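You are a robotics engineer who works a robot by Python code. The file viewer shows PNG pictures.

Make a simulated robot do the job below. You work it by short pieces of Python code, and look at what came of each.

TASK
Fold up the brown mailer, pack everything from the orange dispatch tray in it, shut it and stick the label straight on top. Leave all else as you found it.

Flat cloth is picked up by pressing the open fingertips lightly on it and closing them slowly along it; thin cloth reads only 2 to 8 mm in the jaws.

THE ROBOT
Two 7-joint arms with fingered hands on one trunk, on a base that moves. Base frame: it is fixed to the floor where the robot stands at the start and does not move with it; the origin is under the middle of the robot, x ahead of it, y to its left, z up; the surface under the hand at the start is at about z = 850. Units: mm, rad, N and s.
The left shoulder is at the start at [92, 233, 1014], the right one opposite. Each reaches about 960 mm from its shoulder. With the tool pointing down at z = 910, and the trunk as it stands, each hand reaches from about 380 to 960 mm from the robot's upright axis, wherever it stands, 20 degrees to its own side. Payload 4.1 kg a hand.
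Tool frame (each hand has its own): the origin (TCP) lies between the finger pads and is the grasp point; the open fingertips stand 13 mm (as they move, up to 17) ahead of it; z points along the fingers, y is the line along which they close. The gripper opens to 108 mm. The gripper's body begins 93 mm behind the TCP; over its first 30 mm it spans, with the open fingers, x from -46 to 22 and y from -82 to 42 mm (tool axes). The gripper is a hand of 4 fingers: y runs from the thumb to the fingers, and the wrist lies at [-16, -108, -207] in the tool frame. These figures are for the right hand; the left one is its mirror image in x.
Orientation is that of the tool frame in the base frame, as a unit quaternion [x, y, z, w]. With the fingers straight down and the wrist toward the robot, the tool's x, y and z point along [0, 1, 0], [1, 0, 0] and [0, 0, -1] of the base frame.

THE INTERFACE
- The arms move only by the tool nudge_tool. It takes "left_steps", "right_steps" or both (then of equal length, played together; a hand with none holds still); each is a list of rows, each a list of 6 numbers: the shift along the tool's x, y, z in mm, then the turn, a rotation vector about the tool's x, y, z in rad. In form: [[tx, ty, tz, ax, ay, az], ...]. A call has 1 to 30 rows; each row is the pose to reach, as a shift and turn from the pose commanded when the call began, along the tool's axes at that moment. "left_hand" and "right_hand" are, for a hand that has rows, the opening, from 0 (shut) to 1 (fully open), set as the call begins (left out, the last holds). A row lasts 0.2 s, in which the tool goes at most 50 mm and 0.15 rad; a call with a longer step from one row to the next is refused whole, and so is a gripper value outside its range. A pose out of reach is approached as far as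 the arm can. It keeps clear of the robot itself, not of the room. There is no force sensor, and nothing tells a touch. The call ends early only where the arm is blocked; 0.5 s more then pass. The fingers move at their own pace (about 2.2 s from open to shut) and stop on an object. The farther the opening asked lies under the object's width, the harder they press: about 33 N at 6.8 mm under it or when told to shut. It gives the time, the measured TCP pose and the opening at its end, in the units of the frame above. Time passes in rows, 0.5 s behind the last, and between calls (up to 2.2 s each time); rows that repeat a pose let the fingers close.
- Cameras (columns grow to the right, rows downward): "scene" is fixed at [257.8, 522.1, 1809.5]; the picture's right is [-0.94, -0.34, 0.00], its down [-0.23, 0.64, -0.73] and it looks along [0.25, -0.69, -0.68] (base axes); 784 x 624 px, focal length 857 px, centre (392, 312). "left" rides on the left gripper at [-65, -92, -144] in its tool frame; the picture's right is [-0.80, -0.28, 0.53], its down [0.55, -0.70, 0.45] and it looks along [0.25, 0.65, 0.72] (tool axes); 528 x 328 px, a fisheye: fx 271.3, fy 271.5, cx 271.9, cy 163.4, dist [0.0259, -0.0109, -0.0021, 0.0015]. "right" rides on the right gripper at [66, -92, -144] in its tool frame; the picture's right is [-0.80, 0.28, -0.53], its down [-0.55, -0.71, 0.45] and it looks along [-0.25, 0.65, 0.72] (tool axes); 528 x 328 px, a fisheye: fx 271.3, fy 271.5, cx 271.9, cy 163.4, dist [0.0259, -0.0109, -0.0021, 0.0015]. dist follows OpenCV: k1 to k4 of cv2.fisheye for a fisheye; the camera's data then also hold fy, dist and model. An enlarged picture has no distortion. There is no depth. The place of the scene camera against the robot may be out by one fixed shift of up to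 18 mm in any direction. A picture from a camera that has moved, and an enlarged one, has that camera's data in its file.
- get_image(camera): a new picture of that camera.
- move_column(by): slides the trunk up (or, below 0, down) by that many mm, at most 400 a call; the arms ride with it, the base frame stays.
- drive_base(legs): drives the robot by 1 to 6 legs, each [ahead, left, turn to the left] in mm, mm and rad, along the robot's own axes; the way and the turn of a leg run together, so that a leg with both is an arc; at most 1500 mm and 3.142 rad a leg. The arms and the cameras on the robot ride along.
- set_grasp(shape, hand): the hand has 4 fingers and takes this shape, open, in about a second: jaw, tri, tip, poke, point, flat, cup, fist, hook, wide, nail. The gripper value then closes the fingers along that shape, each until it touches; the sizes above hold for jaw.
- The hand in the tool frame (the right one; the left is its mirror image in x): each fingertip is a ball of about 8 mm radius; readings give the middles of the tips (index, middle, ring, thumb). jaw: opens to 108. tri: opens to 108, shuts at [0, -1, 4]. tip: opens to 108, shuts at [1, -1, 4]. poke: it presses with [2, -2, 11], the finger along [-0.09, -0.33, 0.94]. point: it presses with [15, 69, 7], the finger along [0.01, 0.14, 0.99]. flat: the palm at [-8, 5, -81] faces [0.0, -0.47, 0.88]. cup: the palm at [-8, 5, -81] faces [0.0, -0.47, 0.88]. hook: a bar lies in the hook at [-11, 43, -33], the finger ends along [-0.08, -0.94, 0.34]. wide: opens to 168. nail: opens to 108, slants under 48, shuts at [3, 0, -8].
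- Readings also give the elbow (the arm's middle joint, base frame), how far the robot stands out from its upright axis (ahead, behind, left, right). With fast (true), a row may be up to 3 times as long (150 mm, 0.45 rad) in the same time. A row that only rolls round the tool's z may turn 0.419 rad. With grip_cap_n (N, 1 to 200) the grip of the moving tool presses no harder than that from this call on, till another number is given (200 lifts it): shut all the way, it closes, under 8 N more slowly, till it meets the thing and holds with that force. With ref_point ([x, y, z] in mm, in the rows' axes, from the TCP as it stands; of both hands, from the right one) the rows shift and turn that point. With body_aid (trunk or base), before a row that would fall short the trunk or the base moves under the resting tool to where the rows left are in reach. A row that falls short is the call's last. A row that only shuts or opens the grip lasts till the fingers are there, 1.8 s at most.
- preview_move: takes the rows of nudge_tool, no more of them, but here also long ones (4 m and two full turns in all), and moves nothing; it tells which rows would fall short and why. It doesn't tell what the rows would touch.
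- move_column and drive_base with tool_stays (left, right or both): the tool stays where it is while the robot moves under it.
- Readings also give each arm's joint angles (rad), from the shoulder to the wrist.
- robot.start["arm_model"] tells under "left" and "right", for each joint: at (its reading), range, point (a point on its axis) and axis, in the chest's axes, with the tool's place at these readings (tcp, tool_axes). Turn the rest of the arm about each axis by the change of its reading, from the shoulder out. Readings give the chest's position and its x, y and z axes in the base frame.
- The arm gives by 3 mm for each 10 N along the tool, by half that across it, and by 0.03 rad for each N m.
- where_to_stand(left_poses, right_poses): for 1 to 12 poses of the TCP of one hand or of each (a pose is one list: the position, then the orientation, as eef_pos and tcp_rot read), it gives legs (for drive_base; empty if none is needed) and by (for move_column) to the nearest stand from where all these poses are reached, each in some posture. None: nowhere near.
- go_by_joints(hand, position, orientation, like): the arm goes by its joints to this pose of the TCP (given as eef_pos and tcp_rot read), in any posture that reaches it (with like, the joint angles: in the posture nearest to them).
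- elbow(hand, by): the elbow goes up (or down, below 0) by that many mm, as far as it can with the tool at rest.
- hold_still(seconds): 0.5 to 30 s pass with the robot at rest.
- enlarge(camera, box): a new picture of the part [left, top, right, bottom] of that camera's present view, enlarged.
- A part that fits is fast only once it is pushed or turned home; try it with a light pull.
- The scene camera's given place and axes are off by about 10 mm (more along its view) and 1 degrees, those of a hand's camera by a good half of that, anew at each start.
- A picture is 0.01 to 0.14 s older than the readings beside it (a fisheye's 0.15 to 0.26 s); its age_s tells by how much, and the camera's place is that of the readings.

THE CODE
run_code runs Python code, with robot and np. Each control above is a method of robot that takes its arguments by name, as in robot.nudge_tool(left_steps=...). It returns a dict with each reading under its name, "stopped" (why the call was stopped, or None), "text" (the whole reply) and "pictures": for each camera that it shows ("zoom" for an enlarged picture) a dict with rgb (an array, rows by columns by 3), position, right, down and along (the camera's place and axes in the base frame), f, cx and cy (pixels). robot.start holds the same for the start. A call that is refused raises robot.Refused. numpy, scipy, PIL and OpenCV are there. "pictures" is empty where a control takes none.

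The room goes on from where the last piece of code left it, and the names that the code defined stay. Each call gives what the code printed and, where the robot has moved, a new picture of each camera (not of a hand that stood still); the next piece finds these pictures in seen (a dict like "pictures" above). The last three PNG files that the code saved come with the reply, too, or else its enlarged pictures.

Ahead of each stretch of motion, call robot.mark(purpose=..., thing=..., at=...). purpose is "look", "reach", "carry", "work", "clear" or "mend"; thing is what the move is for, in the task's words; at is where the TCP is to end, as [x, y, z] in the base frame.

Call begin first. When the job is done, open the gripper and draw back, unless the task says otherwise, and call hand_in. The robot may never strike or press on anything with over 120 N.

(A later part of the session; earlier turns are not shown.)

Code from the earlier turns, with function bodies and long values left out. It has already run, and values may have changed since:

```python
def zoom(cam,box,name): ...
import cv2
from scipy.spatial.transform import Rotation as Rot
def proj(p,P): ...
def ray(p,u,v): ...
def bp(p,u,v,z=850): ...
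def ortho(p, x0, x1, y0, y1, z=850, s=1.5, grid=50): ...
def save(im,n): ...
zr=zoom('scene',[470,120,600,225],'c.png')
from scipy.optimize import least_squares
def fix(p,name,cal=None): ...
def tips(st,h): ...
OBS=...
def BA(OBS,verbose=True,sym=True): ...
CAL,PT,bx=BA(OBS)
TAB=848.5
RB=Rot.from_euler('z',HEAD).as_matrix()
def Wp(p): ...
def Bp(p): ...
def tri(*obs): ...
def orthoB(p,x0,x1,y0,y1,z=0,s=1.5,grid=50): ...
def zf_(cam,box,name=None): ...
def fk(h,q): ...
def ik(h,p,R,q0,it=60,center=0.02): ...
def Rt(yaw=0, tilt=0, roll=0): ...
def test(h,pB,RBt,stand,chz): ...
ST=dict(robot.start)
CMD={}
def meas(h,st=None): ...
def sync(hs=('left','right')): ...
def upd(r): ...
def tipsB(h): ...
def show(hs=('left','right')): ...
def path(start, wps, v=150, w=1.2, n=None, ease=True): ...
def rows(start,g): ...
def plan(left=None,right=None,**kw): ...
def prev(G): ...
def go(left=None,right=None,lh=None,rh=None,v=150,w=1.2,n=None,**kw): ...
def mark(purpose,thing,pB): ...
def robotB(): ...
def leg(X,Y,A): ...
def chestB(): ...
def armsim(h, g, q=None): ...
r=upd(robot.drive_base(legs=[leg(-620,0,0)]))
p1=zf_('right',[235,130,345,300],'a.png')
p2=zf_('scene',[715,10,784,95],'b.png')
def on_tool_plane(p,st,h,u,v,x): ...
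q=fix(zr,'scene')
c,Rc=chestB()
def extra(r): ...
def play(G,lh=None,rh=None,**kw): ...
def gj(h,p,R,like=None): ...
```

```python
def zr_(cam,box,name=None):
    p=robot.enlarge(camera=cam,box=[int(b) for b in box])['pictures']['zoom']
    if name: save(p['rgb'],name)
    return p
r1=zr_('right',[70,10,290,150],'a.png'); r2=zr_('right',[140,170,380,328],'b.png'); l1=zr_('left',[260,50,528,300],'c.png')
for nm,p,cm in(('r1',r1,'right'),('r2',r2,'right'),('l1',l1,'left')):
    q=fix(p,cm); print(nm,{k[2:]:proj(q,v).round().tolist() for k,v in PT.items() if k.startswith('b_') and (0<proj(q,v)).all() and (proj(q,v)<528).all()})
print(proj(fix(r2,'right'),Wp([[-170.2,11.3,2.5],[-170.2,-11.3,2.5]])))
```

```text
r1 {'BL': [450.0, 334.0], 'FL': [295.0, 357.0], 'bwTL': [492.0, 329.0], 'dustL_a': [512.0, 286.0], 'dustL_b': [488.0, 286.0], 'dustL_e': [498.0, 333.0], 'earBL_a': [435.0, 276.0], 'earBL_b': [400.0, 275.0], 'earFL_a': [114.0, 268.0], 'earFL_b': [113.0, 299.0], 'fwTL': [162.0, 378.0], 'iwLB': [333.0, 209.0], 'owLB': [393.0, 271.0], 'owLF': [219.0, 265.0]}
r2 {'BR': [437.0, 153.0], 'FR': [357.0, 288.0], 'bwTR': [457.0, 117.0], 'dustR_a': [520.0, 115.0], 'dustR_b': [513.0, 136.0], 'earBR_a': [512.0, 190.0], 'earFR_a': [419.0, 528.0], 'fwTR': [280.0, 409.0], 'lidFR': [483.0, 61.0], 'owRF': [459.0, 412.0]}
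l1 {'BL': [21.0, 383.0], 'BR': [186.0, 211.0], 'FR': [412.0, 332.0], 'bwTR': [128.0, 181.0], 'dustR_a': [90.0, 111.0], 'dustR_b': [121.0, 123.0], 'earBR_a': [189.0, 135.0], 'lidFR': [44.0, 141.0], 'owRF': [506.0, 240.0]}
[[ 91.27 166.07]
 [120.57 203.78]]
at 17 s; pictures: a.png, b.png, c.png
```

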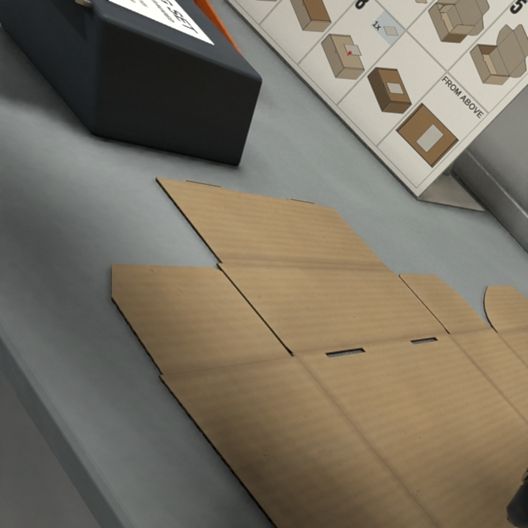

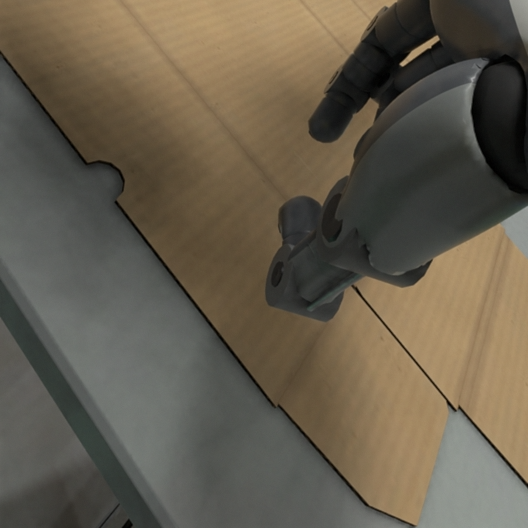

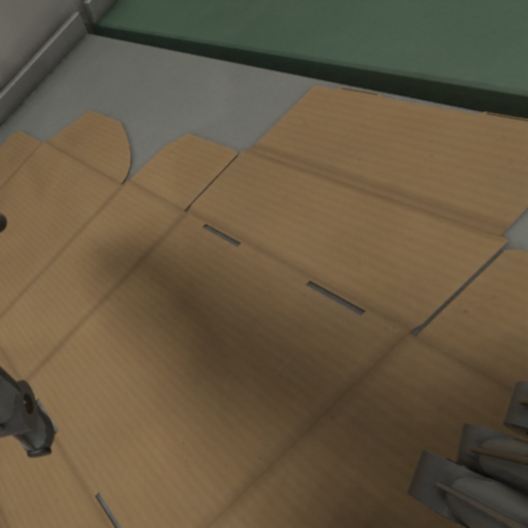

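```python
for k,uv in {'BL':(449,333),'FL':(293,354),'dustL_e':(496,331),'earBL_a':(434,275),'earBL_b':(399,274),'earFL_a':(112,265),'earFL_b':(112,296),'fwTL':(160,376),'iwLB':(335,208),'owLF':(218,264)}.items(): OBS.append((r1,'right','b_'+k,*uv,1.5))
for k,uv in {'FR':(354,286),'earFR_a':(416,524),'fwTR':(277,404),'owRF':(457,408)}.items(): OBS.append((r2,'right','b_'+k,*uv,1.5))
for k,uv in {'BR':(187,210),'FR':(412,332),'dustR_a':(91,111),'dustR_b':(122,122),'earBR_a':(190,134),'owRF':(507,240)}.items(): OBS.append((l1,'left','b_'+k,*uv,1.5))
CAL,PT,bx2=BA(OBS)
print({k:Bp(v).round(1).tolist() for k,v in PT.items() if k in('b_BL','b_BR','b_FL','b_FR','b_fwTL','b_fwTR')})
q=fix(r2,'right'); print([Bp(bp(q,*uv,bx2[0])) for uv in((87,162),(117,200),(277,404))], [Bp(bp(q,*uv,TAB)) for uv in((0,290),(150,520))])
mark('reach','brown mailer',(30,75,16))
r=upd(robot.elbow(hand='right',by=-330)); print(extra(r)); sync(['right']); show(['right'])
go(left=[((30,70,60),Rt(-50)),((30,72,22),Rt(-55))],v=130); show(['left'])
```

```text
cal [[  4.83   8.78  34.65  11.55   7.01   4.51]
 [  0.7   -2.33  -3.4   -5.78   3.55   5.94]
 [ -0.55  -0.5   -9.71   3.16 -14.45  -1.53]] z,c,ang [ 851.93  410.25 -639.02] -17.489707854548804 sd [0.86 0.79 0.81] cost 32.53046838156395
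right b_earBL_b [ 0.28 -2.02]
{'b_BL': [87.1, 128.2, 3.4], 'b_BR': [86.4, -125.5, 3.4], 'b_FL': [-89.0, 129.0, 3.4], 'b_FR': [-89.6, -125.3, 3.4], 'b_fwTL': [-171.0, 127.4, 3.4], 'b_fwTR': [-171.1, -123.2, 3.5]}
[array([-171.36,   14.08,    3.43]), array([-171.23,   -8.8 ,    3.43]), array([-170.92, -122.97,    3.43])] [array([-227.4,  -12.6,    0. ]), array([-231.27, -107.82,    0.  ])]
['right hand out of reach, approached as far as the arm can: row 1']
right t 17.6 tcp [-149.15  -54.32   84.6 ] dev [0. 0. 0.] rotdev [0. 0. 0.] open 25.9 
   q [ 1.96  0.76 -2.47  2.52 -0.04 -1.12  2.45] elbow [-199. -347.  517.] 
   tips [[-132.8, -44.6, 96.7], [-158.1, -69.2, 133.8], [-155.9, -86.6, 141.1], [-170.6, -64.5, 87.7]] 
   tool tips [[1.9, 21.0, -7.9], [-9.7, -3.9, -51.1], [-26.4, -7.6, -59.3], [-0.2, -22.6, -7.9]]
["left joints allow a turn about the tool's z of: [3.142, -1.396]"]
left t 20.0 tcp [30.37 70.53 22.9 ] dev [ 0.37 -1.47  0.9 ] rotdev [-0.1  -0.05  0.31] open 107.7 
   q [ 0.89  0.72 -0.91  1.85  1.03 -1.1   0.2 ] elbow [-245.  426.  181.] 
   tips [[58.0, 15.0, 18.6], [74.8, 25.3, 18.7], [89.1, 36.0, 23.3], [1.0, 124.3, 20.5]] 
   tool tips [[-9.5, 61.3, 4.4], [10.1, 62.6, 4.3], [28.0, 62.1, -0.3], [7.1, -60.9, 2.3]]
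at 20 s; pictures: scene, left
```

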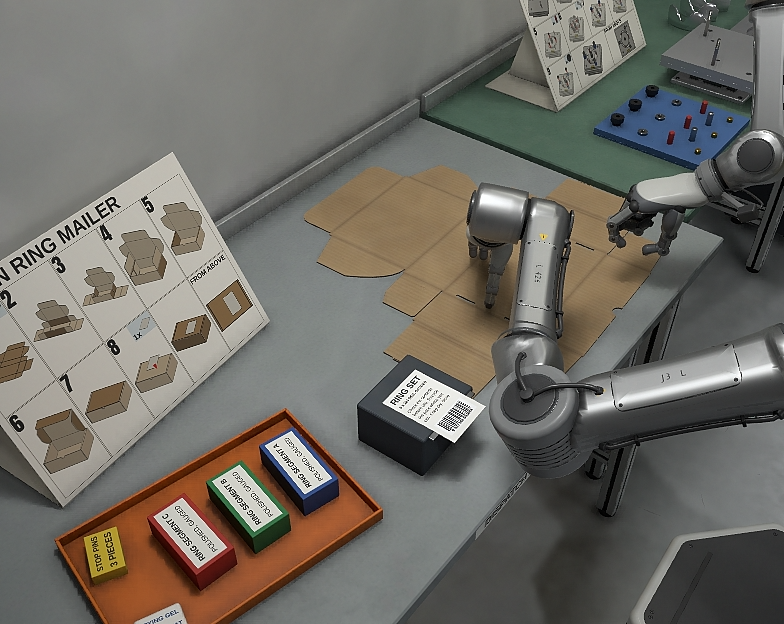

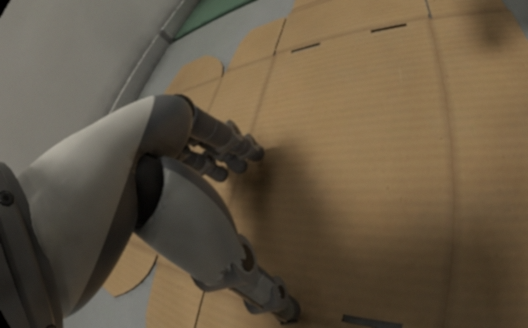

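```python
def tcp_for(pt,R,tool): return np.array(pt,float)-R@np.array(tool,float)
TH=np.array([-0.2,-31.5,-7.9])
Rs=Rt(25,12)
wp=[(tcp_for((-186,-60,30),Rs,TH),Rs),(tcp_for((-186,-60,8),Rs,TH),Rs),(tcp_for((-165,-60,8),Rs,TH),Rs)]+[(tcp_for((-89-72*np.cos(a)-11*np.sin(a),-60,3+72*np.sin(a)-11*np.cos(a)),Rs,TH),Rs) for a in np.radians([20,45,70,95,120])]
G=plan(right=wp,v=100); prev(G)
for o in armsim('right',G['right'])[::3]: print(o[0],round(o[1],1),o[3][3].round())
c,Rc=chestB()
for dx in(0,-40,-70):
  print('dx',dx)
  for q0 in([1.96,.76,-2.47,2.5,0,-1.1,2.45],[1.4,1.0,-1.8,2.4,.2,-1.3,1.9],[0.9,.9,-1.4,2.4,.2,-1.3,1.4],[0.5,.6,-1.1,2.3,0,-1.5,1.0]):
    qq,e1,e2,P=ik('right',Rc.T@(wp[1][0]-c-[dx,0,0]),Rc.T@Rs,q0,center=0.0); print(qq,'%.0f'%e1,(c+[dx,0,0]+P@Rc.T)[3].round())
```

```text
every row is in reach
right fingertips at the last pose, as now bent (base frame): [[383.0, -671.0, 931.0], [351.0, -687.0, 968.0], [348.0, -705.0, 976.0], [341.0, -678.0, 923.0]]
[ 1.8   0.83 -2.32  2.49  0.01 -1.17  2.28] 12.1 [-193. -381.  467.]
[ 1.35  0.83 -2.05  2.43 -0.05 -1.29  1.98] 0.0 [-198. -424.  317.]
[ 1.29  0.9  -1.81  2.41  0.11 -1.23  1.78] 0.0 [-215. -449.  312.]
[ 1.3   0.93 -1.66  2.31  0.28 -1.12  1.63] 0.0 [-217. -455.  324.]
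dx 0
[ 1.75  0.63 -2.48  2.4  -0.13 -1.23  2.49] 0 [-164. -321.  432.]
[ 1.24  0.85 -1.94  2.43 -0.05 -1.31  1.87] 0 [-212. -438.  286.]
[ 0.82  0.81 -1.48  2.43 -0.01 -1.4   1.43] 0 [-280. -461.  164.]
[ 0.47  0.62 -1.1   2.42 -0.01 -1.48  1.  ] 0 [-363. -424.   54.]
dx -40
[ 1.77  0.66 -2.46  2.29 -0.12 -1.09  2.48] 0 [-209. -330.  442.]
[ 1.27  0.87 -1.9   2.33  0.01 -1.19  1.85] 0 [-251. -441.  299.]
[ 0.86  0.82 -1.44  2.34  0.07 -1.3   1.41] 0 [-310. -461.  178.]
[ 0.52  0.62 -1.05  2.33  0.07 -1.41  0.99] 0 [-384. -424.   66.]
dx -70
[ 1.78  0.68 -2.44  2.21 -0.11 -0.99  2.47] 0 [-241. -335.  446.]
[ 1.29  0.87 -1.88  2.26  0.05 -1.11  1.83] 0 [-279. -440.  307.]
[ 0.89  0.82 -1.41  2.27  0.12 -1.23  1.39] 0 [-333. -459.  187.]
[ 0.56  0.62 -1.02  2.26  0.13 -1.36  0.97] 0 [-401. -422.   74.]
at 20 s; pictures: scene
```

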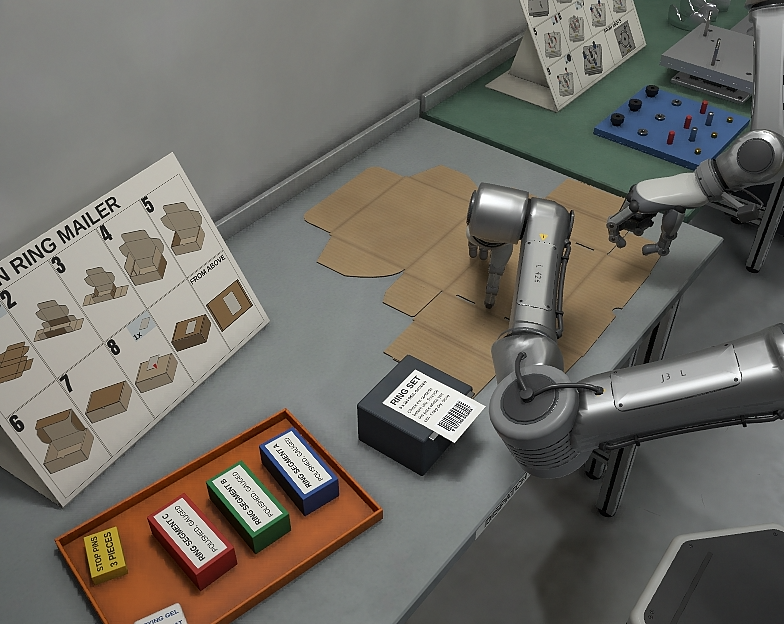

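```python
mark('reach','brown mailer front wall',tcp_for((-184,-60,13),Rs,TH))
go(left=[((30,64,17),Rt(-55,1)),((30,63,12.5),Rt(-55,1))],right=[(tcp_for((-184,-60,40),Rs,TH),Rs),(tcp_for((-184,-60,13),Rs,TH),Rs)],rh=0.41,v=70); show()
zf_('right',[200,150,360,328],'a.png'); zf_('scene',[590,200,700,300],'b.png')
```

```text
["left joints allow a turn about the tool's z of: [3.142, -1.571]", "right joints allow a turn about the tool's z of: [1.047, -6.109]"]
left t 21.7 tcp [29.44 59.76 16.4 ] dev [-0.56 -3.24  3.9 ] rotdev [-0.37 -0.13  0.19] open 107.6 
   q [ 0.88  0.7  -0.92  1.85  1.   -1.08  0.21] elbow [-248.  422.  172.] 
   tips [[57.0, 4.1, 13.5], [72.6, 15.4, 14.3], [88.1, 25.2, 18.1], [0.2, 113.6, 12.6]] 
   tool tips [[-9.5, 61.3, 4.4], [9.7, 61.1, 3.6], [28.0, 62.1, -0.3], [7.1, -60.9, 2.3]]
right t 21.7 tcp [-155.71  -46.42   11.8 ] dev [-1.04 -0.32 -0.02] rotdev [-0.13  0.17 -0.15] open 44.0 
   q [ 1.56  0.77 -2.25  2.43 -0.07 -1.27  2.2 ] elbow [-181. -387.  376.] 
   tips [[-130.4, -34.6, 24.2], [-164.6, -61.2, 61.0], [-162.4, -78.6, 68.3], [-184.8, -60.8, 14.2]] 
   tool tips [[0.1, 29.9, -6.4], [-9.7, -3.9, -51.1], [-26.4, -7.6, -59.3], [-0.8, -31.2, -9.0]]
at 22 s; pictures: scene, right, left, a.png, b.png
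```

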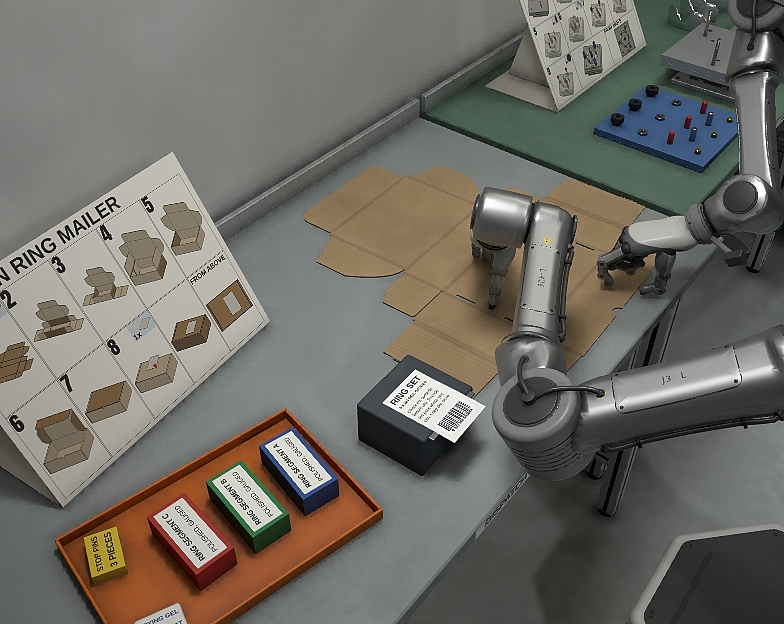

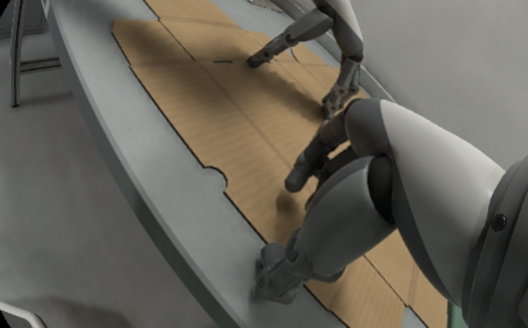

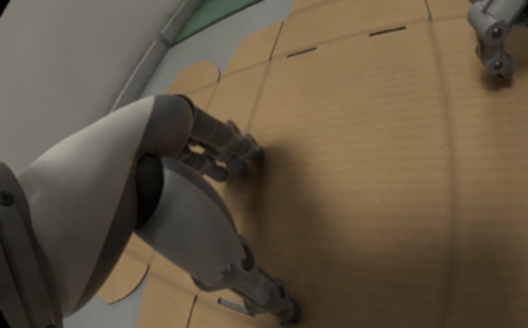

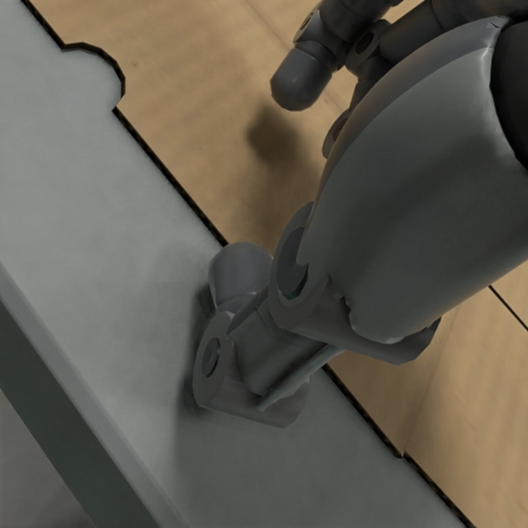

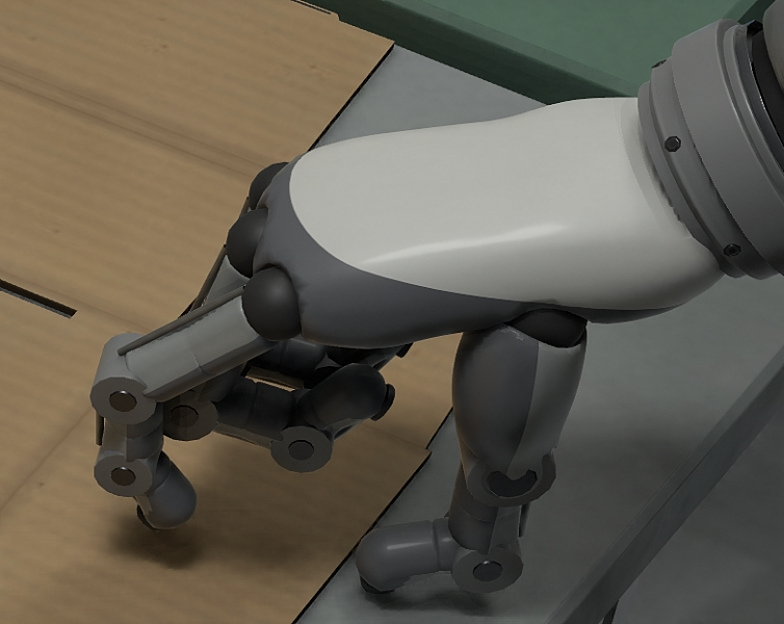

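```python
oldC={h:(Wp(p),RB@R) for h,(p,R) in CMD.items()}
TAB=850.; HEAD=bx2[3]; ORG=np.array([bx2[1],bx2[2],TAB]); RB=Rot.from_euler('z',HEAD).as_matrix()
CMD={h:(Bp(p),RB.T@R) for h,(p,R) in oldC.items()}
_ex=extra
def extra(r): return [l for l in _ex(r) if 'joints allow' not in l]
pz=zf_('scene',[630,265,680,305],'a.png')
p=zf_('scene',[590,200,700,300])
print(proj(p,Wp(tipsB('right'))))
o,R=meas('right')
for k,uv,x in[('tip',(388,560),-.8),('IP',(487,571),9),('MCP',(513,480),10),('nail',(378,588),-.8),('itip',(166,500),0),('iDIP',(122,476),11),('iPIP',(122,401),13)]:
    t=on_tool_plane(p,ST,'right',*uv,x); print(k,t,o+R@t)
show()
```

```text
[[161.53 506.43]
 [352.18 394.93]
 [377.91 336.24]
 [388.29 563.11]]
tip [ -0.8  -30.72  -9.95] [-183.1   -62.69   13.77]
IP [  9.   -51.86 -23.09] [-208.44  -63.67   22.3 ]
MCP [ 10.   -45.37 -54.  ] [-208.83  -62.73   53.88]
nail [ -0.8  -32.09  -0.16] [-182.5   -62.41    3.9 ]
itip [ 0.   29.6  -8.77] [-129.7   -36.91   24.93]
iDIP [ 11.    45.93 -20.57] [-122.05  -21.2    39.81]
iPIP [ 13.    55.32 -45.12] [-119.11  -17.6    65.76]
left t 21.7 tcp [30.57 58.2  14.9 ] dev [-0.55 -3.24  3.9 ] rotdev [-0.36 -0.14  0.19] open 107.6 
   q [ 0.88  0.7  -0.92  1.85  1.   -1.08  0.21] elbow [-248.  420.  171.] 
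   tips [[58.3, 2.6, 12.0], [73.8, 13.9, 12.8], [89.3, 23.7, 16.6], [1.2, 111.9, 11.1]] 
   tool tips [[-9.5, 61.3, 4.4], [9.7, 61.1, 3.6], [28.0, 62.1, -0.3], [7.1, -60.9, 2.3]]
right t 21.7 tcp [-154.34  -48.4    10.3 ] dev [-1.04 -0.32 -0.02] rotdev [-0.13  0.17 -0.15] open 44.0 
   q [ 1.56  0.77 -2.25  2.43 -0.07 -1.27  2.2 ] elbow [-179. -389.  374.] 
   tips [[-129.0, -36.5, 22.7], [-163.2, -63.2, 59.5], [-160.9, -80.6, 66.8], [-183.4, -62.8, 12.7]] 
   tool tips [[0.1, 29.9, -6.4], [-9.7, -3.9, -51.1], [-26.4, -7.6, -59.3], [-0.8, -31.2, -9.0]]
at 22 s; pictures: a.png
```

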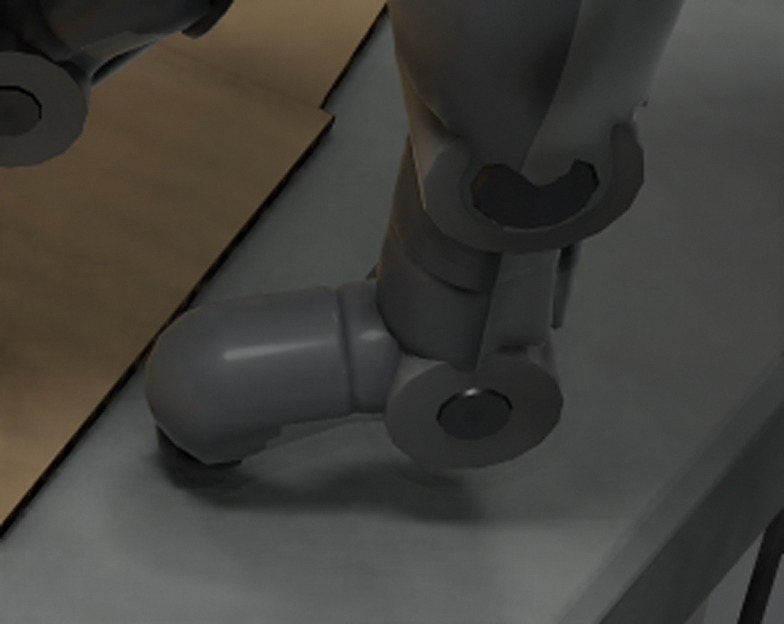

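```python
p,R=CMD['right']
mark('work','brown mailer front wall',p+[14,0,-4.5])
go(right=[(p+[1,0,-4.5],R),(p+[14,0,-4.5],R)],v=25); show()
zf_('scene',[590,220,700,310],'a.png'); zf_('right',[130,100,360,328],'b.png')
```

```text
left t 23.0 tcp [31.13 59.11 13.4 ] dev [-0.   -2.33  2.4 ] rotdev [-0.31 -0.24  0.19] open 106.9 
   q [ 0.88  0.7  -0.91  1.85  1.   -1.07  0.2 ] elbow [-247.  418.  172.] 
   tips [[58.9, 3.5, 10.5], [75.9, 13.0, 10.5], [89.9, 24.6, 15.2], [1.8, 112.8, 9.6]] 
   tool tips [[-9.5, 61.3, 4.4], [9.9, 63.4, 4.4], [28.0, 62.1, -0.3], [7.1, -60.9, 2.3]]
right t 23.0 tcp [-141.57  -47.32    6.2 ] dev [-2.28  0.77  0.38] rotdev [-0.02  0.13 -0.14] open 45.8 
   q [ 1.55  0.78 -2.24  2.39 -0.07 -1.22  2.19] elbow [-177. -394.  373.] 
   tips [[-116.3, -35.4, 18.6], [-150.5, -62.2, 55.4], [-148.2, -79.6, 62.7], [-171.5, -63.5, 7.1]] 
   tool tips [[0.1, 29.9, -6.4], [-9.7, -3.9, -51.1], [-26.4, -7.6, -59.3], [-2.0, -33.0, -7.9]]
at 23 s; pictures: scene, right, a.png, b.png
```

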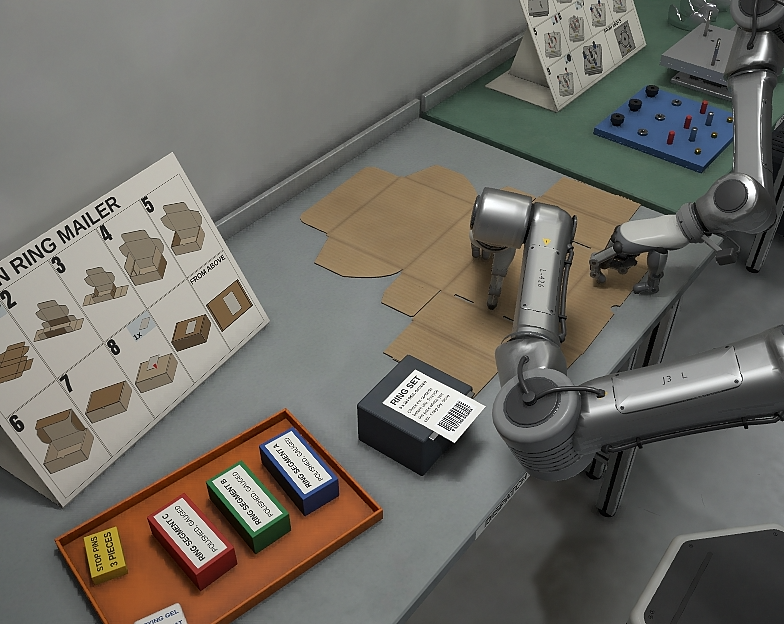

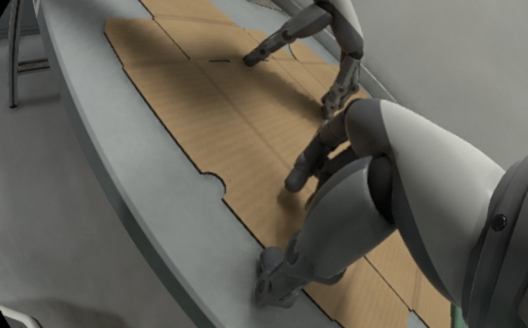

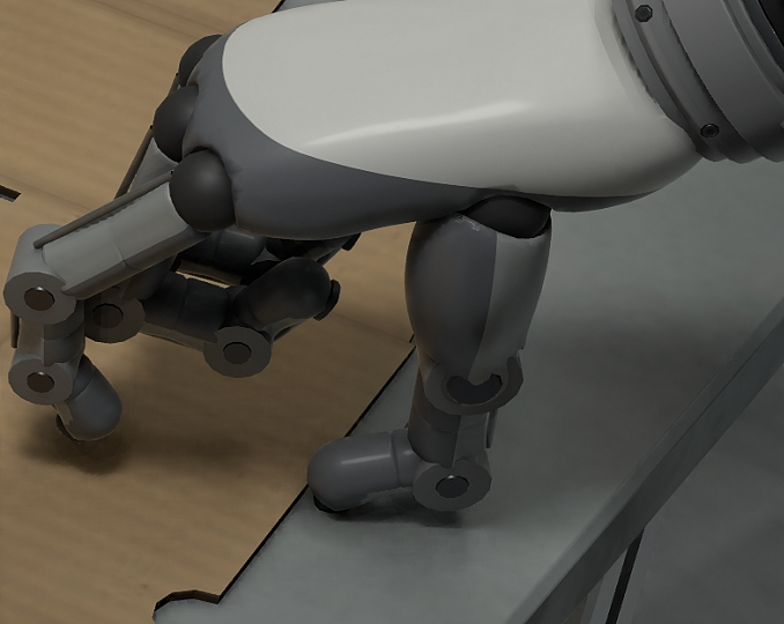

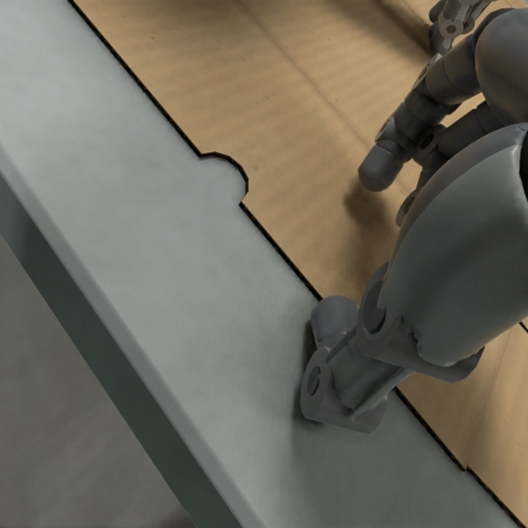

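```python
p=zf_('scene',[622,268,672,308],'a.png'); print(proj(p,Wp(tipsB('right')[3])))
p2=zf_('right',[235,225,315,305],'b.png'); print(proj(p2,Wp(tipsB('right')[3])))
save(orthoB(zf_('scene',[290,140,680,420]),-260,450,-350,350,z=2,s=1.3),'c.png')
```

```text
[239.02 340.15]
[232.31 202.01]
at 23 s; pictures: a.png, b.png, c.png
```

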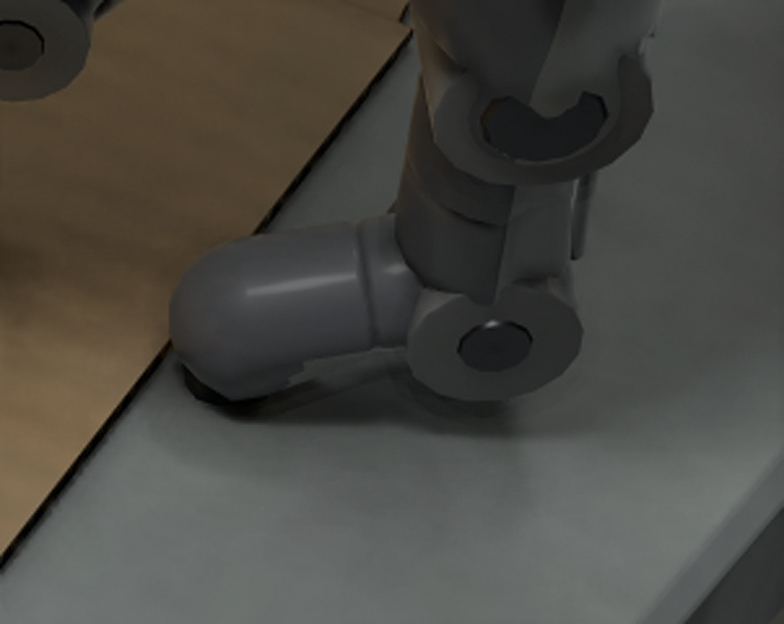

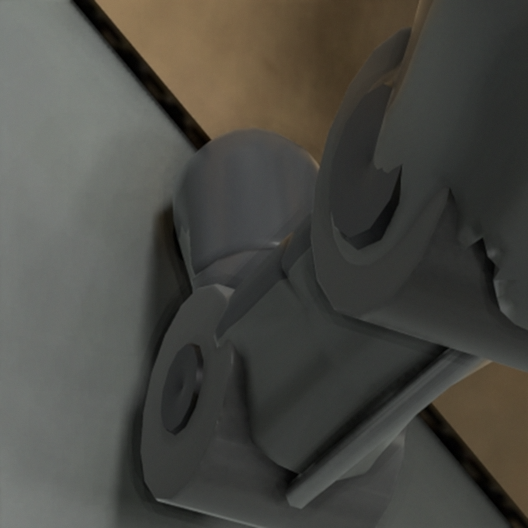

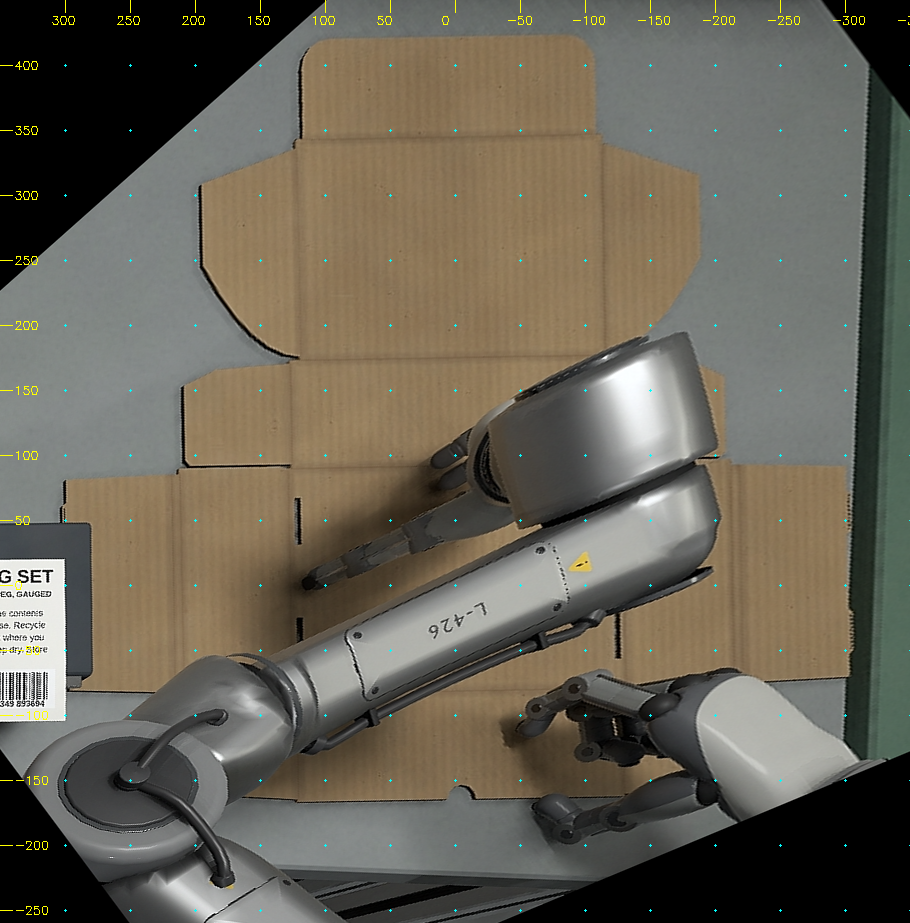

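```python
TH=np.array([-0.8,-31.2,-9.0])
p,R=CMD['right']; b=p+R@TH; print(b)
R2=Rt(25,5)
pl,Rl=CMD['left']
mark('work','brown mailer front wall',tcp_for(b+[1,0,-3],R2,TH))
go(left=[(pl+[0,0,-3],Rl),(pl+[0,0,-3.01],Rl),(pl+[0,0,-3.02],Rl)],right=[(tcp_for(b+[-4,0,-1],R2,TH),R2),(tcp_for(b+[-4,0,-3],R2,TH),R2),(tcp_for(b+[1.5,0,-3],R2,TH),R2)],v=15,w=0.3); show()
p=zf_('scene',[622,268,672,308],'a.png'); print(proj(p,Wp(tipsB('right')[3])))
zf_('right',[130,100,360,328],'b.png')
```

```text
[-168.28  -62.56    8.14]
left t 24.6 tcp [31.14 59.74 13.9 ] dev [ 0.01 -1.7   5.92] rotdev [-0.47 -0.44  0.31] open 104.1 
   q [ 0.87  0.7  -0.91  1.84  1.   -1.07  0.2 ] elbow [-247.  417.  171.] 
   tips [[59.0, 4.2, 11.2], [76.0, 13.7, 11.3], [89.9, 25.4, 16.0], [0.5, 114.5, 10.4]] 
   tool tips [[-9.5, 61.3, 4.4], [9.9, 63.4, 4.4], [28.0, 62.1, -0.3], [6.8, -62.4, 1.7]]
right t 24.6 tcp [-140.38  -47.46    2.1 ] dev [-2.14  0.91  3.21] rotdev [ 0.05  0.33 -0.04] open 44.2 
   q [ 1.62  0.77 -2.23  2.37  0.11 -1.1   2.16] elbow [-174. -377.  397.] 
   tips [[-114.4, -35.6, 12.0], [-143.6, -59.8, 52.7], [-140.4, -76.8, 60.5], [-168.3, -60.9, 8.7]] 
   tool tips [[-0.2, 29.3, -7.5], [-9.7, -3.9, -51.1], [-26.4, -7.6, -59.3], [-0.4, -30.3, -9.1]]
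[203.3  329.92]
at 25 s; pictures: scene, right, a.png, b.png
```

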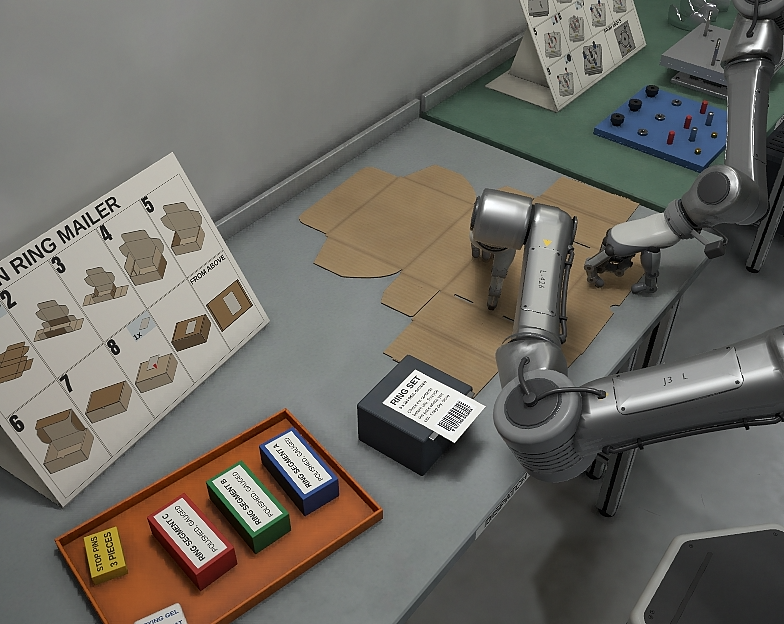

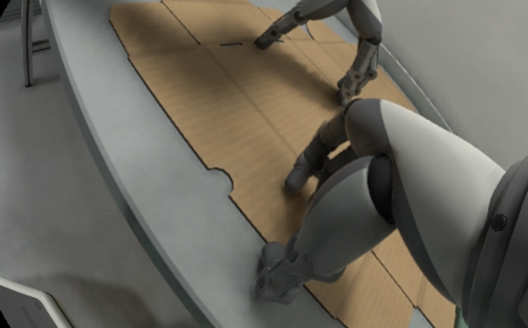

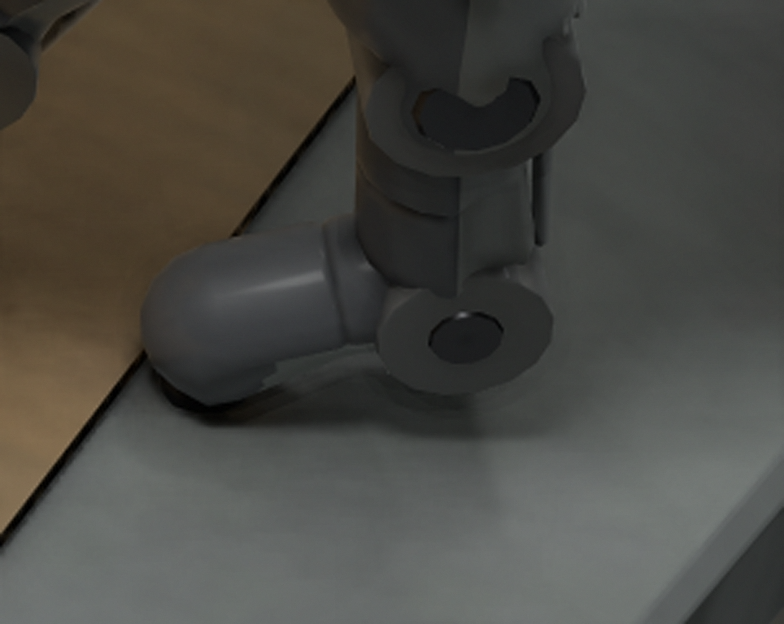

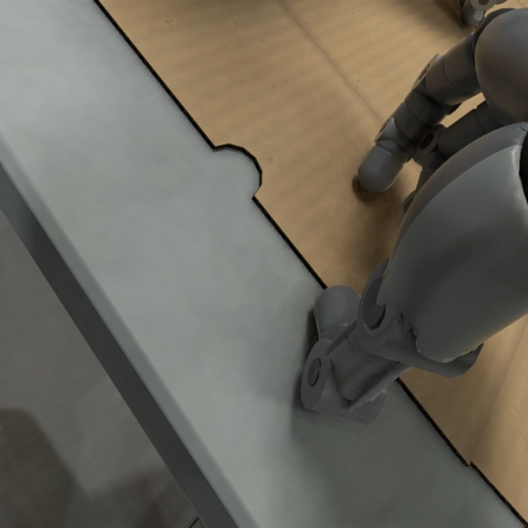

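```python
print([Bp(bp(zf_('right',[130,100,360,328]),*uv,852.8)) for uv in((213,146),(253,196),(470,463))])
p,R=CMD['right']; b=p+R@TH; print(b)
R3=Rt(25,14); R4=Rt(25,22)
mark('work','brown mailer front wall',tcp_for(b+[3,0,15],R4,TH))
go(right=[(tcp_for(b+[1.5,0,3],R3,TH),R3),(tcp_for(b+[3,0,15],R4,TH),R4)],v=15,w=0.3); show()
p=zf_('scene',[590,220,700,310],'a.png'); print(proj(p,Wp(tipsB('right')[3])))
zf_('right',[130,100,360,328],'b.png')
```

```text
[array([-163.77,    7.8 ,    2.8 ]), array([-163.32,  -14.53,    2.8 ]), array([-159.96, -128.48,    2.8 ])]
[-166.78  -62.56    5.14]
left t 26.8 tcp [30.74 58.67 13.9 ] dev [-0.39 -2.77  5.92] rotdev [-0.52 -0.6   0.19] open 104.4 
   q [ 0.87  0.7  -0.91  1.85  1.   -1.07  0.2 ] elbow [-247.  417.  171.] 
   tips [[58.5, 3.1, 11.4], [73.8, 14.5, 10.8], [89.5, 24.2, 16.2], [1.7, 111.4, 9.4]] 
   tool tips [[-9.5, 61.3, 4.4], [9.6, 60.8, 5.0], [28.0, 62.1, -0.3], [6.8, -59.9, 2.7]]
right t 26.8 tcp [-135.02  -48.82   23.7 ] dev [-0.17 -0.63  0.22] rotdev [ 0.02 -0.06  0.17] open 44.8 
   q [ 1.44  0.81 -2.2   2.4  -0.28 -1.34  2.16] elbow [-191. -413.  340.] 
   tips [[-112.9, -38.6, 41.7], [-151.5, -67.3, 69.6], [-150.3, -85.2, 75.8], [-164.3, -63.5, 20.6]] 
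   tool tips [[-0.2, 29.3, -7.5], [-9.7, -3.9, -51.1], [-26.4, -7.6, -59.3], [-0.8, -31.5, -9.4]]
[320.75 429.28]
at 27 s; pictures: scene, right, a.png, b.png
```

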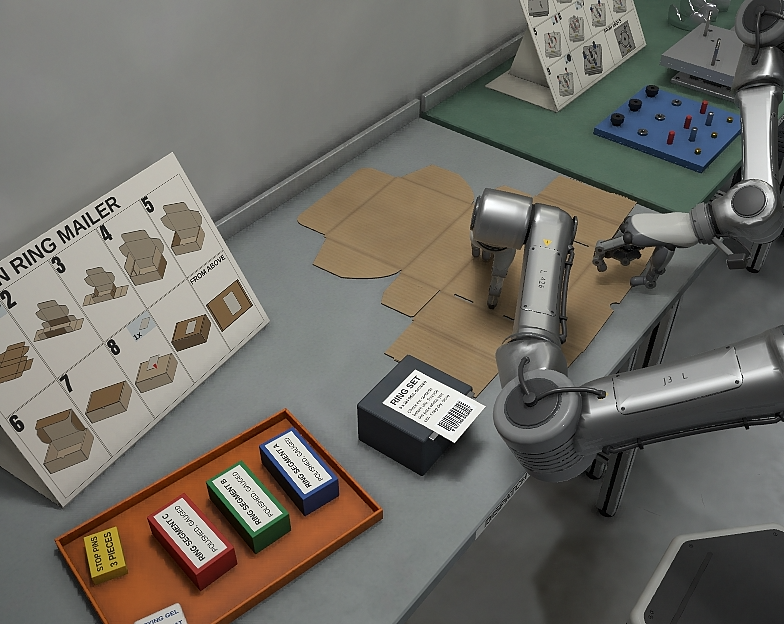

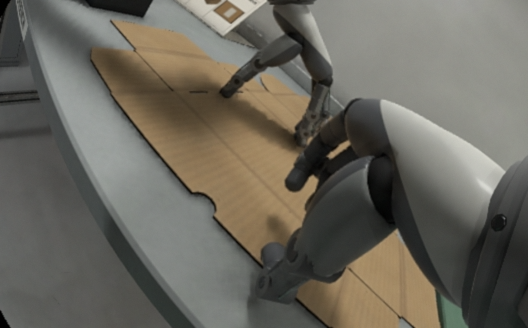

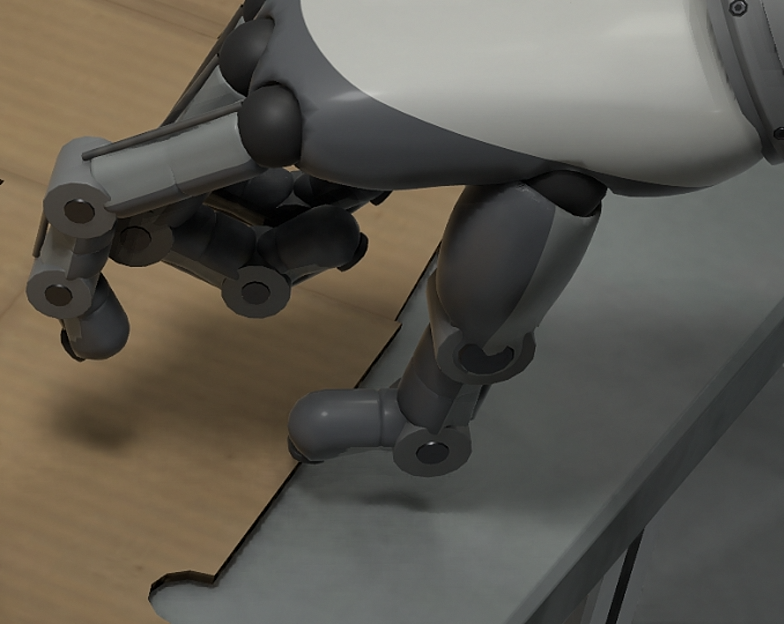

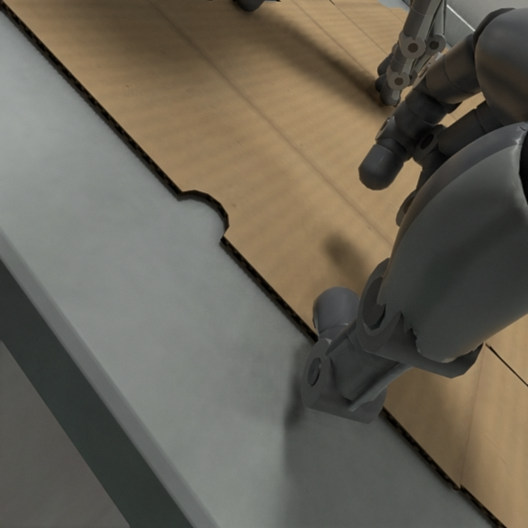

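```python
def mir(P): return [(x,-y) for x,y in P]
ear=[(92,124),(92,204),(95,208),(152,208),(164.6,183.4),(168,124)]
earF=[(-x,y) for x,y in ear]
dust=[(172,117.5),(179,137),(190,153),(208,169),(244.4,191.5),(307.4,191.5),(334,117.5)]
ow=[(-88,127.4),(-88,210.5),(88,210.5),(88,127.4)]; sp=[(-88,210.5),(-85,217.3),(85,217.3),(88,210.5)]
iw=[(-85,217.3),(-81,300.3),(-61,300.3),(-60,304),(-29,304),(-28,300.3),(28,300.3),(29,304),(60,304),(61,300.3),(81,300.3),(85,217.3)]
# name: parent, hinge point, axis, polygon
PAN={'base':(None,None,None,[(-88.3,-127.4),(-88.3,127.4),(88.3,127.4),(88.3,-127.4)]),
'fw':('base',(-88.3,0),(0,1,0),[(-88.3,126),(-170.2,126),(-170.2,11.3),(-162,7),(-159,0),(-162,-7),(-170.2,-11.3),(-170.2,-126),(-88.3,-126)]),
'bw':('base',(88.3,0),(0,-1,0),[(88.3,126),(170,126),(170,-126),(88.3,-126)]),
'eFL':('fw',(0,124),(1,0,0),earF),'eFR':('fw',(0,-124),(-1,0,0),mir(earF)),
'eBL':('bw',(0,124),(1,0,0),ear),'eBR':('bw',(0,-124),(-1,0,0),mir(ear)),
'lid':('bw',(170,0),(0,-1,0),[(170,117.5),(340.7,117.5),(340.7,-117.5),(170,-117.5)]),
'dL':('lid',(0,117.5),(1,0,0),dust),'dR':('lid',(0,-117.5),(-1,0,0),mir(dust)),
'tuck':('lid',(340.7,0),(0,-1,0),[(340.7,112),(400,111),(412,105),(418,92),(418,-92),(412,-105),(400,-111),(340.7,-112)]),
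'oL':('base',(0,127.4),(1,0,0),ow),'sL':('oL',(0,210.5),(1,0,0),sp),'iL':('sL',(0,217.3),(1,0,0),iw),
'oR':('base',(0,-127.4),(-1,0,0),mir(ow)),'sR':('oR',(0,-210.5),(-1,0,0),mir(sp)),'iR':('sR',(0,-217.3),(-1,0,0),mir(iw))}
BOX={'x':4.,'y':0.,'a':2.5,'z':0.,'pitch':0.,'roll':0.,**{k:0. for k in PAN if k!='base'}}
def frames(B):
    T={'base':(Rot.from_euler('ZYX',[B['a'],B['pitch'],B['roll']],degrees=True).as_matrix(),np.array([B['x'],B['y'],B['z']]))}
    for k,(par,hp,ax,_) in PAN.items():
        if par:
            R,t=T[par]; h=np.array([*hp,1.5]); Ri=Rot.from_rotvec(np.array(ax,float)*np.radians(B[k])).as_matrix()
            T[k]=(R@Ri,R@(h-Ri@h)+t)
    return T
def pp(k,x,y,z=3,B=None):
    R,t=frames(B or BOX)[k]; return R@np.array([x,y,z],float)+t
def overlay(p,name=None,B=None,z=3,only=None,scale=1):
    im=cv2.resize(p['rgb'],None,fx=scale,fy=scale,interpolation=cv2.INTER_CUBIC) if scale!=1 else p['rgb'].copy()
    T=frames(B or BOX)
    for k,(_,_,_,poly) in PAN.items():
        if only and k not in only: continue
        R,t=T[k]; P=np.array([(x,y,z) for x,y in poly+poly[:1]])@R.T+t
        P=np.concatenate([np.linspace(P[i],P[i+1],8) for i in range(len(P)-1)]); Wd=Wp(P)
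        ok=((Wd-p['position'])@p['along'])>15; uv=(proj(p,Wd)+.5)*scale-.5
        for i in range(len(P)-1):
            if ok[i] and ok[i+1] and np.abs(uv[i:i+2]).max()<5000: cv2.line(im,tuple((uv[i]*8).astype(int).tolist()),tuple((uv[i+1]*8).astype(int).tolist()),(0,255,255),1,cv2.LINE_AA,3)
    if name: save(im,name)
    return im
def fit(obs,free,B=None,z=3):
    B=dict(B or BOX)
    def res(x):
        b=dict(B); b.update(zip(free,x)); T=frames(b); r=[]
        for o in obs:
            p,k,xy,uv=o[:4]; R,t=T[k]; X=Wp(R@np.array([xy[0],xy[1],xy[2] if len(xy)>2 else z])+t)
            r+=list((proj(p,X)-uv)*np.linalg.norm(X-p['position'])/p['f'])
        return np.r_[r,(x-np.array([B[k] for k in free]))*0.003]
    s=least_squares(res,np.array([B[k] for k in free],float)); B.update(zip(free,map(float,s.x)))
    print({k:round(B[k],1) for k in free},'res mm',np.linalg.norm(s.fun[:2*len(obs)].reshape(-1,2),axis=1).round(1)); return B
ps=zf_('scene',[290,140,730,470],'a.png'); overlay(ps,'b.png')
save(orthoB(zf_('scene',[380,220,730,624]),-300,-100,-350,600,z=0,s=1.2),'c.png')
```

```text
at 27 s; pictures: a.png, b.png, c.png
```

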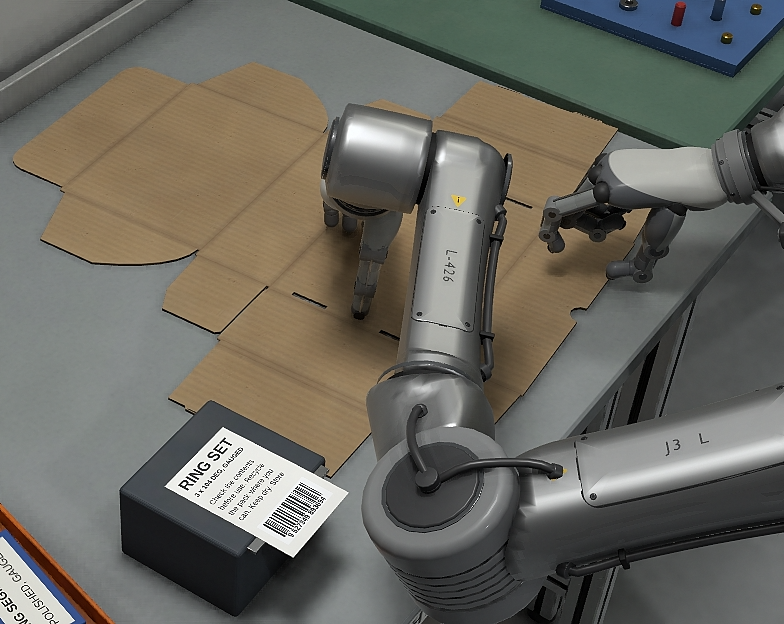

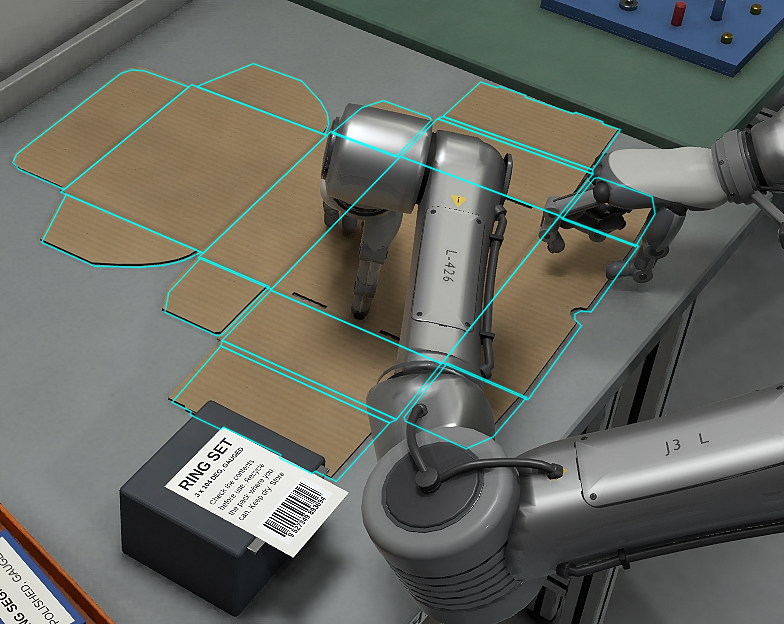

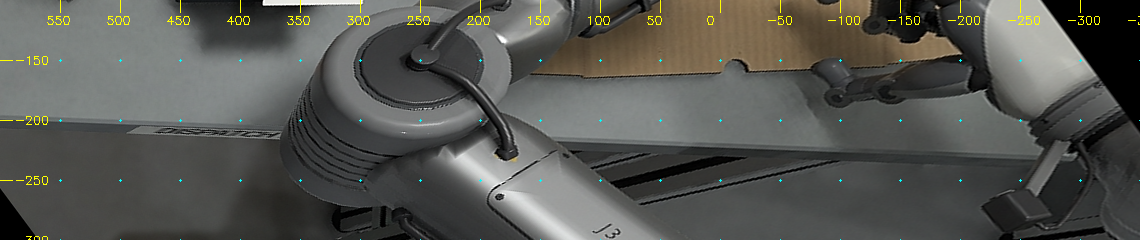

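```python
BOX=fit([(ps,'dL',(307.4,191.5),(41,238)),(ps,'dR',(307.4,-191.5),(251,62)),(ps,'iL',(81,300.3),(168,398)),(ps,'iR',(-81,-300.3),(617,127)),(ps,'eBL',(152,208),(162,307)),(ps,'fw',(-170.2,11.3),(575,321))],['x','y','a'])
def edgeX(Y): return -220+0.036*Y
pl,Rl=CMD['left']
mark('work','brown mailer',pl+[-178,0,2])
Rl2=Rt(-55,0)
go(left=[(pl+[0,0,2.0],Rl2)],n=2); show(['left'])
r=upd(robot.drive_base(legs=[leg(-795,0,np.radians(-2))],tool_stays='left')); print(extra(r),robotB()); sync(['right']); show()
```

```text
{'x': 9.0, 'y': -2.6, 'a': 2.4} res mm [1.9 1.7 0.7 0.1 0.7 1.9]
left t 27.6 tcp [30.98 59.58 14.8 ] dev [-0.15 -1.85  4.82] rotdev [-0.57 -0.92 -0.02] open 103.5 
   q [ 0.88  0.7  -0.92  1.84  1.01 -1.08  0.2 ] elbow [-243.  414.  173.] 
   tips [[58.4, 3.9, 11.4], [73.4, 15.7, 11.9], [89.5, 24.8, 16.4], [3.4, 111.9, 12.1]] 
   tool tips [[-9.5, 61.3, 4.4], [9.6, 60.2, 4.0], [28.0, 62.1, -0.3], [7.4, -58.7, 1.7]]
[] [-794.71    0.09   -0.03]
left t 31.5 tcp [30.98 59.9  15.3 ] dev [-0.15 -1.54  5.32] rotdev [-0.67 -0.71 -0.26] open 105.6 
   q [ 1.16  0.46 -0.87  1.    1.33 -1.   -0.35] elbow [-338.  297.  229.] 
   tips [[58.2, 4.1, 11.9], [74.8, 15.1, 12.5], [89.4, 24.8, 16.7], [1.3, 114.2, 11.9]] 
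   tool tips [[-9.5, 61.3, 4.4], [10.5, 61.7, 3.9], [28.0, 62.1, -0.3], [6.6, -61.6, 2.4]]
right t 31.5 tcp [-311.73  -62.98   24.5 ] dev [0. 0. 0.] rotdev [0. 0. 0.] open 44.9 
   q [ 1.44  0.81 -2.2   2.4  -0.28 -1.35  2.16] elbow [-378. -424.  340.] 
   tips [[-289.2, -53.6, 42.4], [-328.8, -80.9, 70.4], [-328.1, -98.9, 76.6], [-341.5, -76.6, 21.4]] 
   tool tips [[-0.2, 29.3, -7.5], [-9.7, -3.9, -51.1], [-26.4, -7.6, -59.3], [-0.8, -31.5, -9.4]]
at 31 s; pictures: scene, right
```

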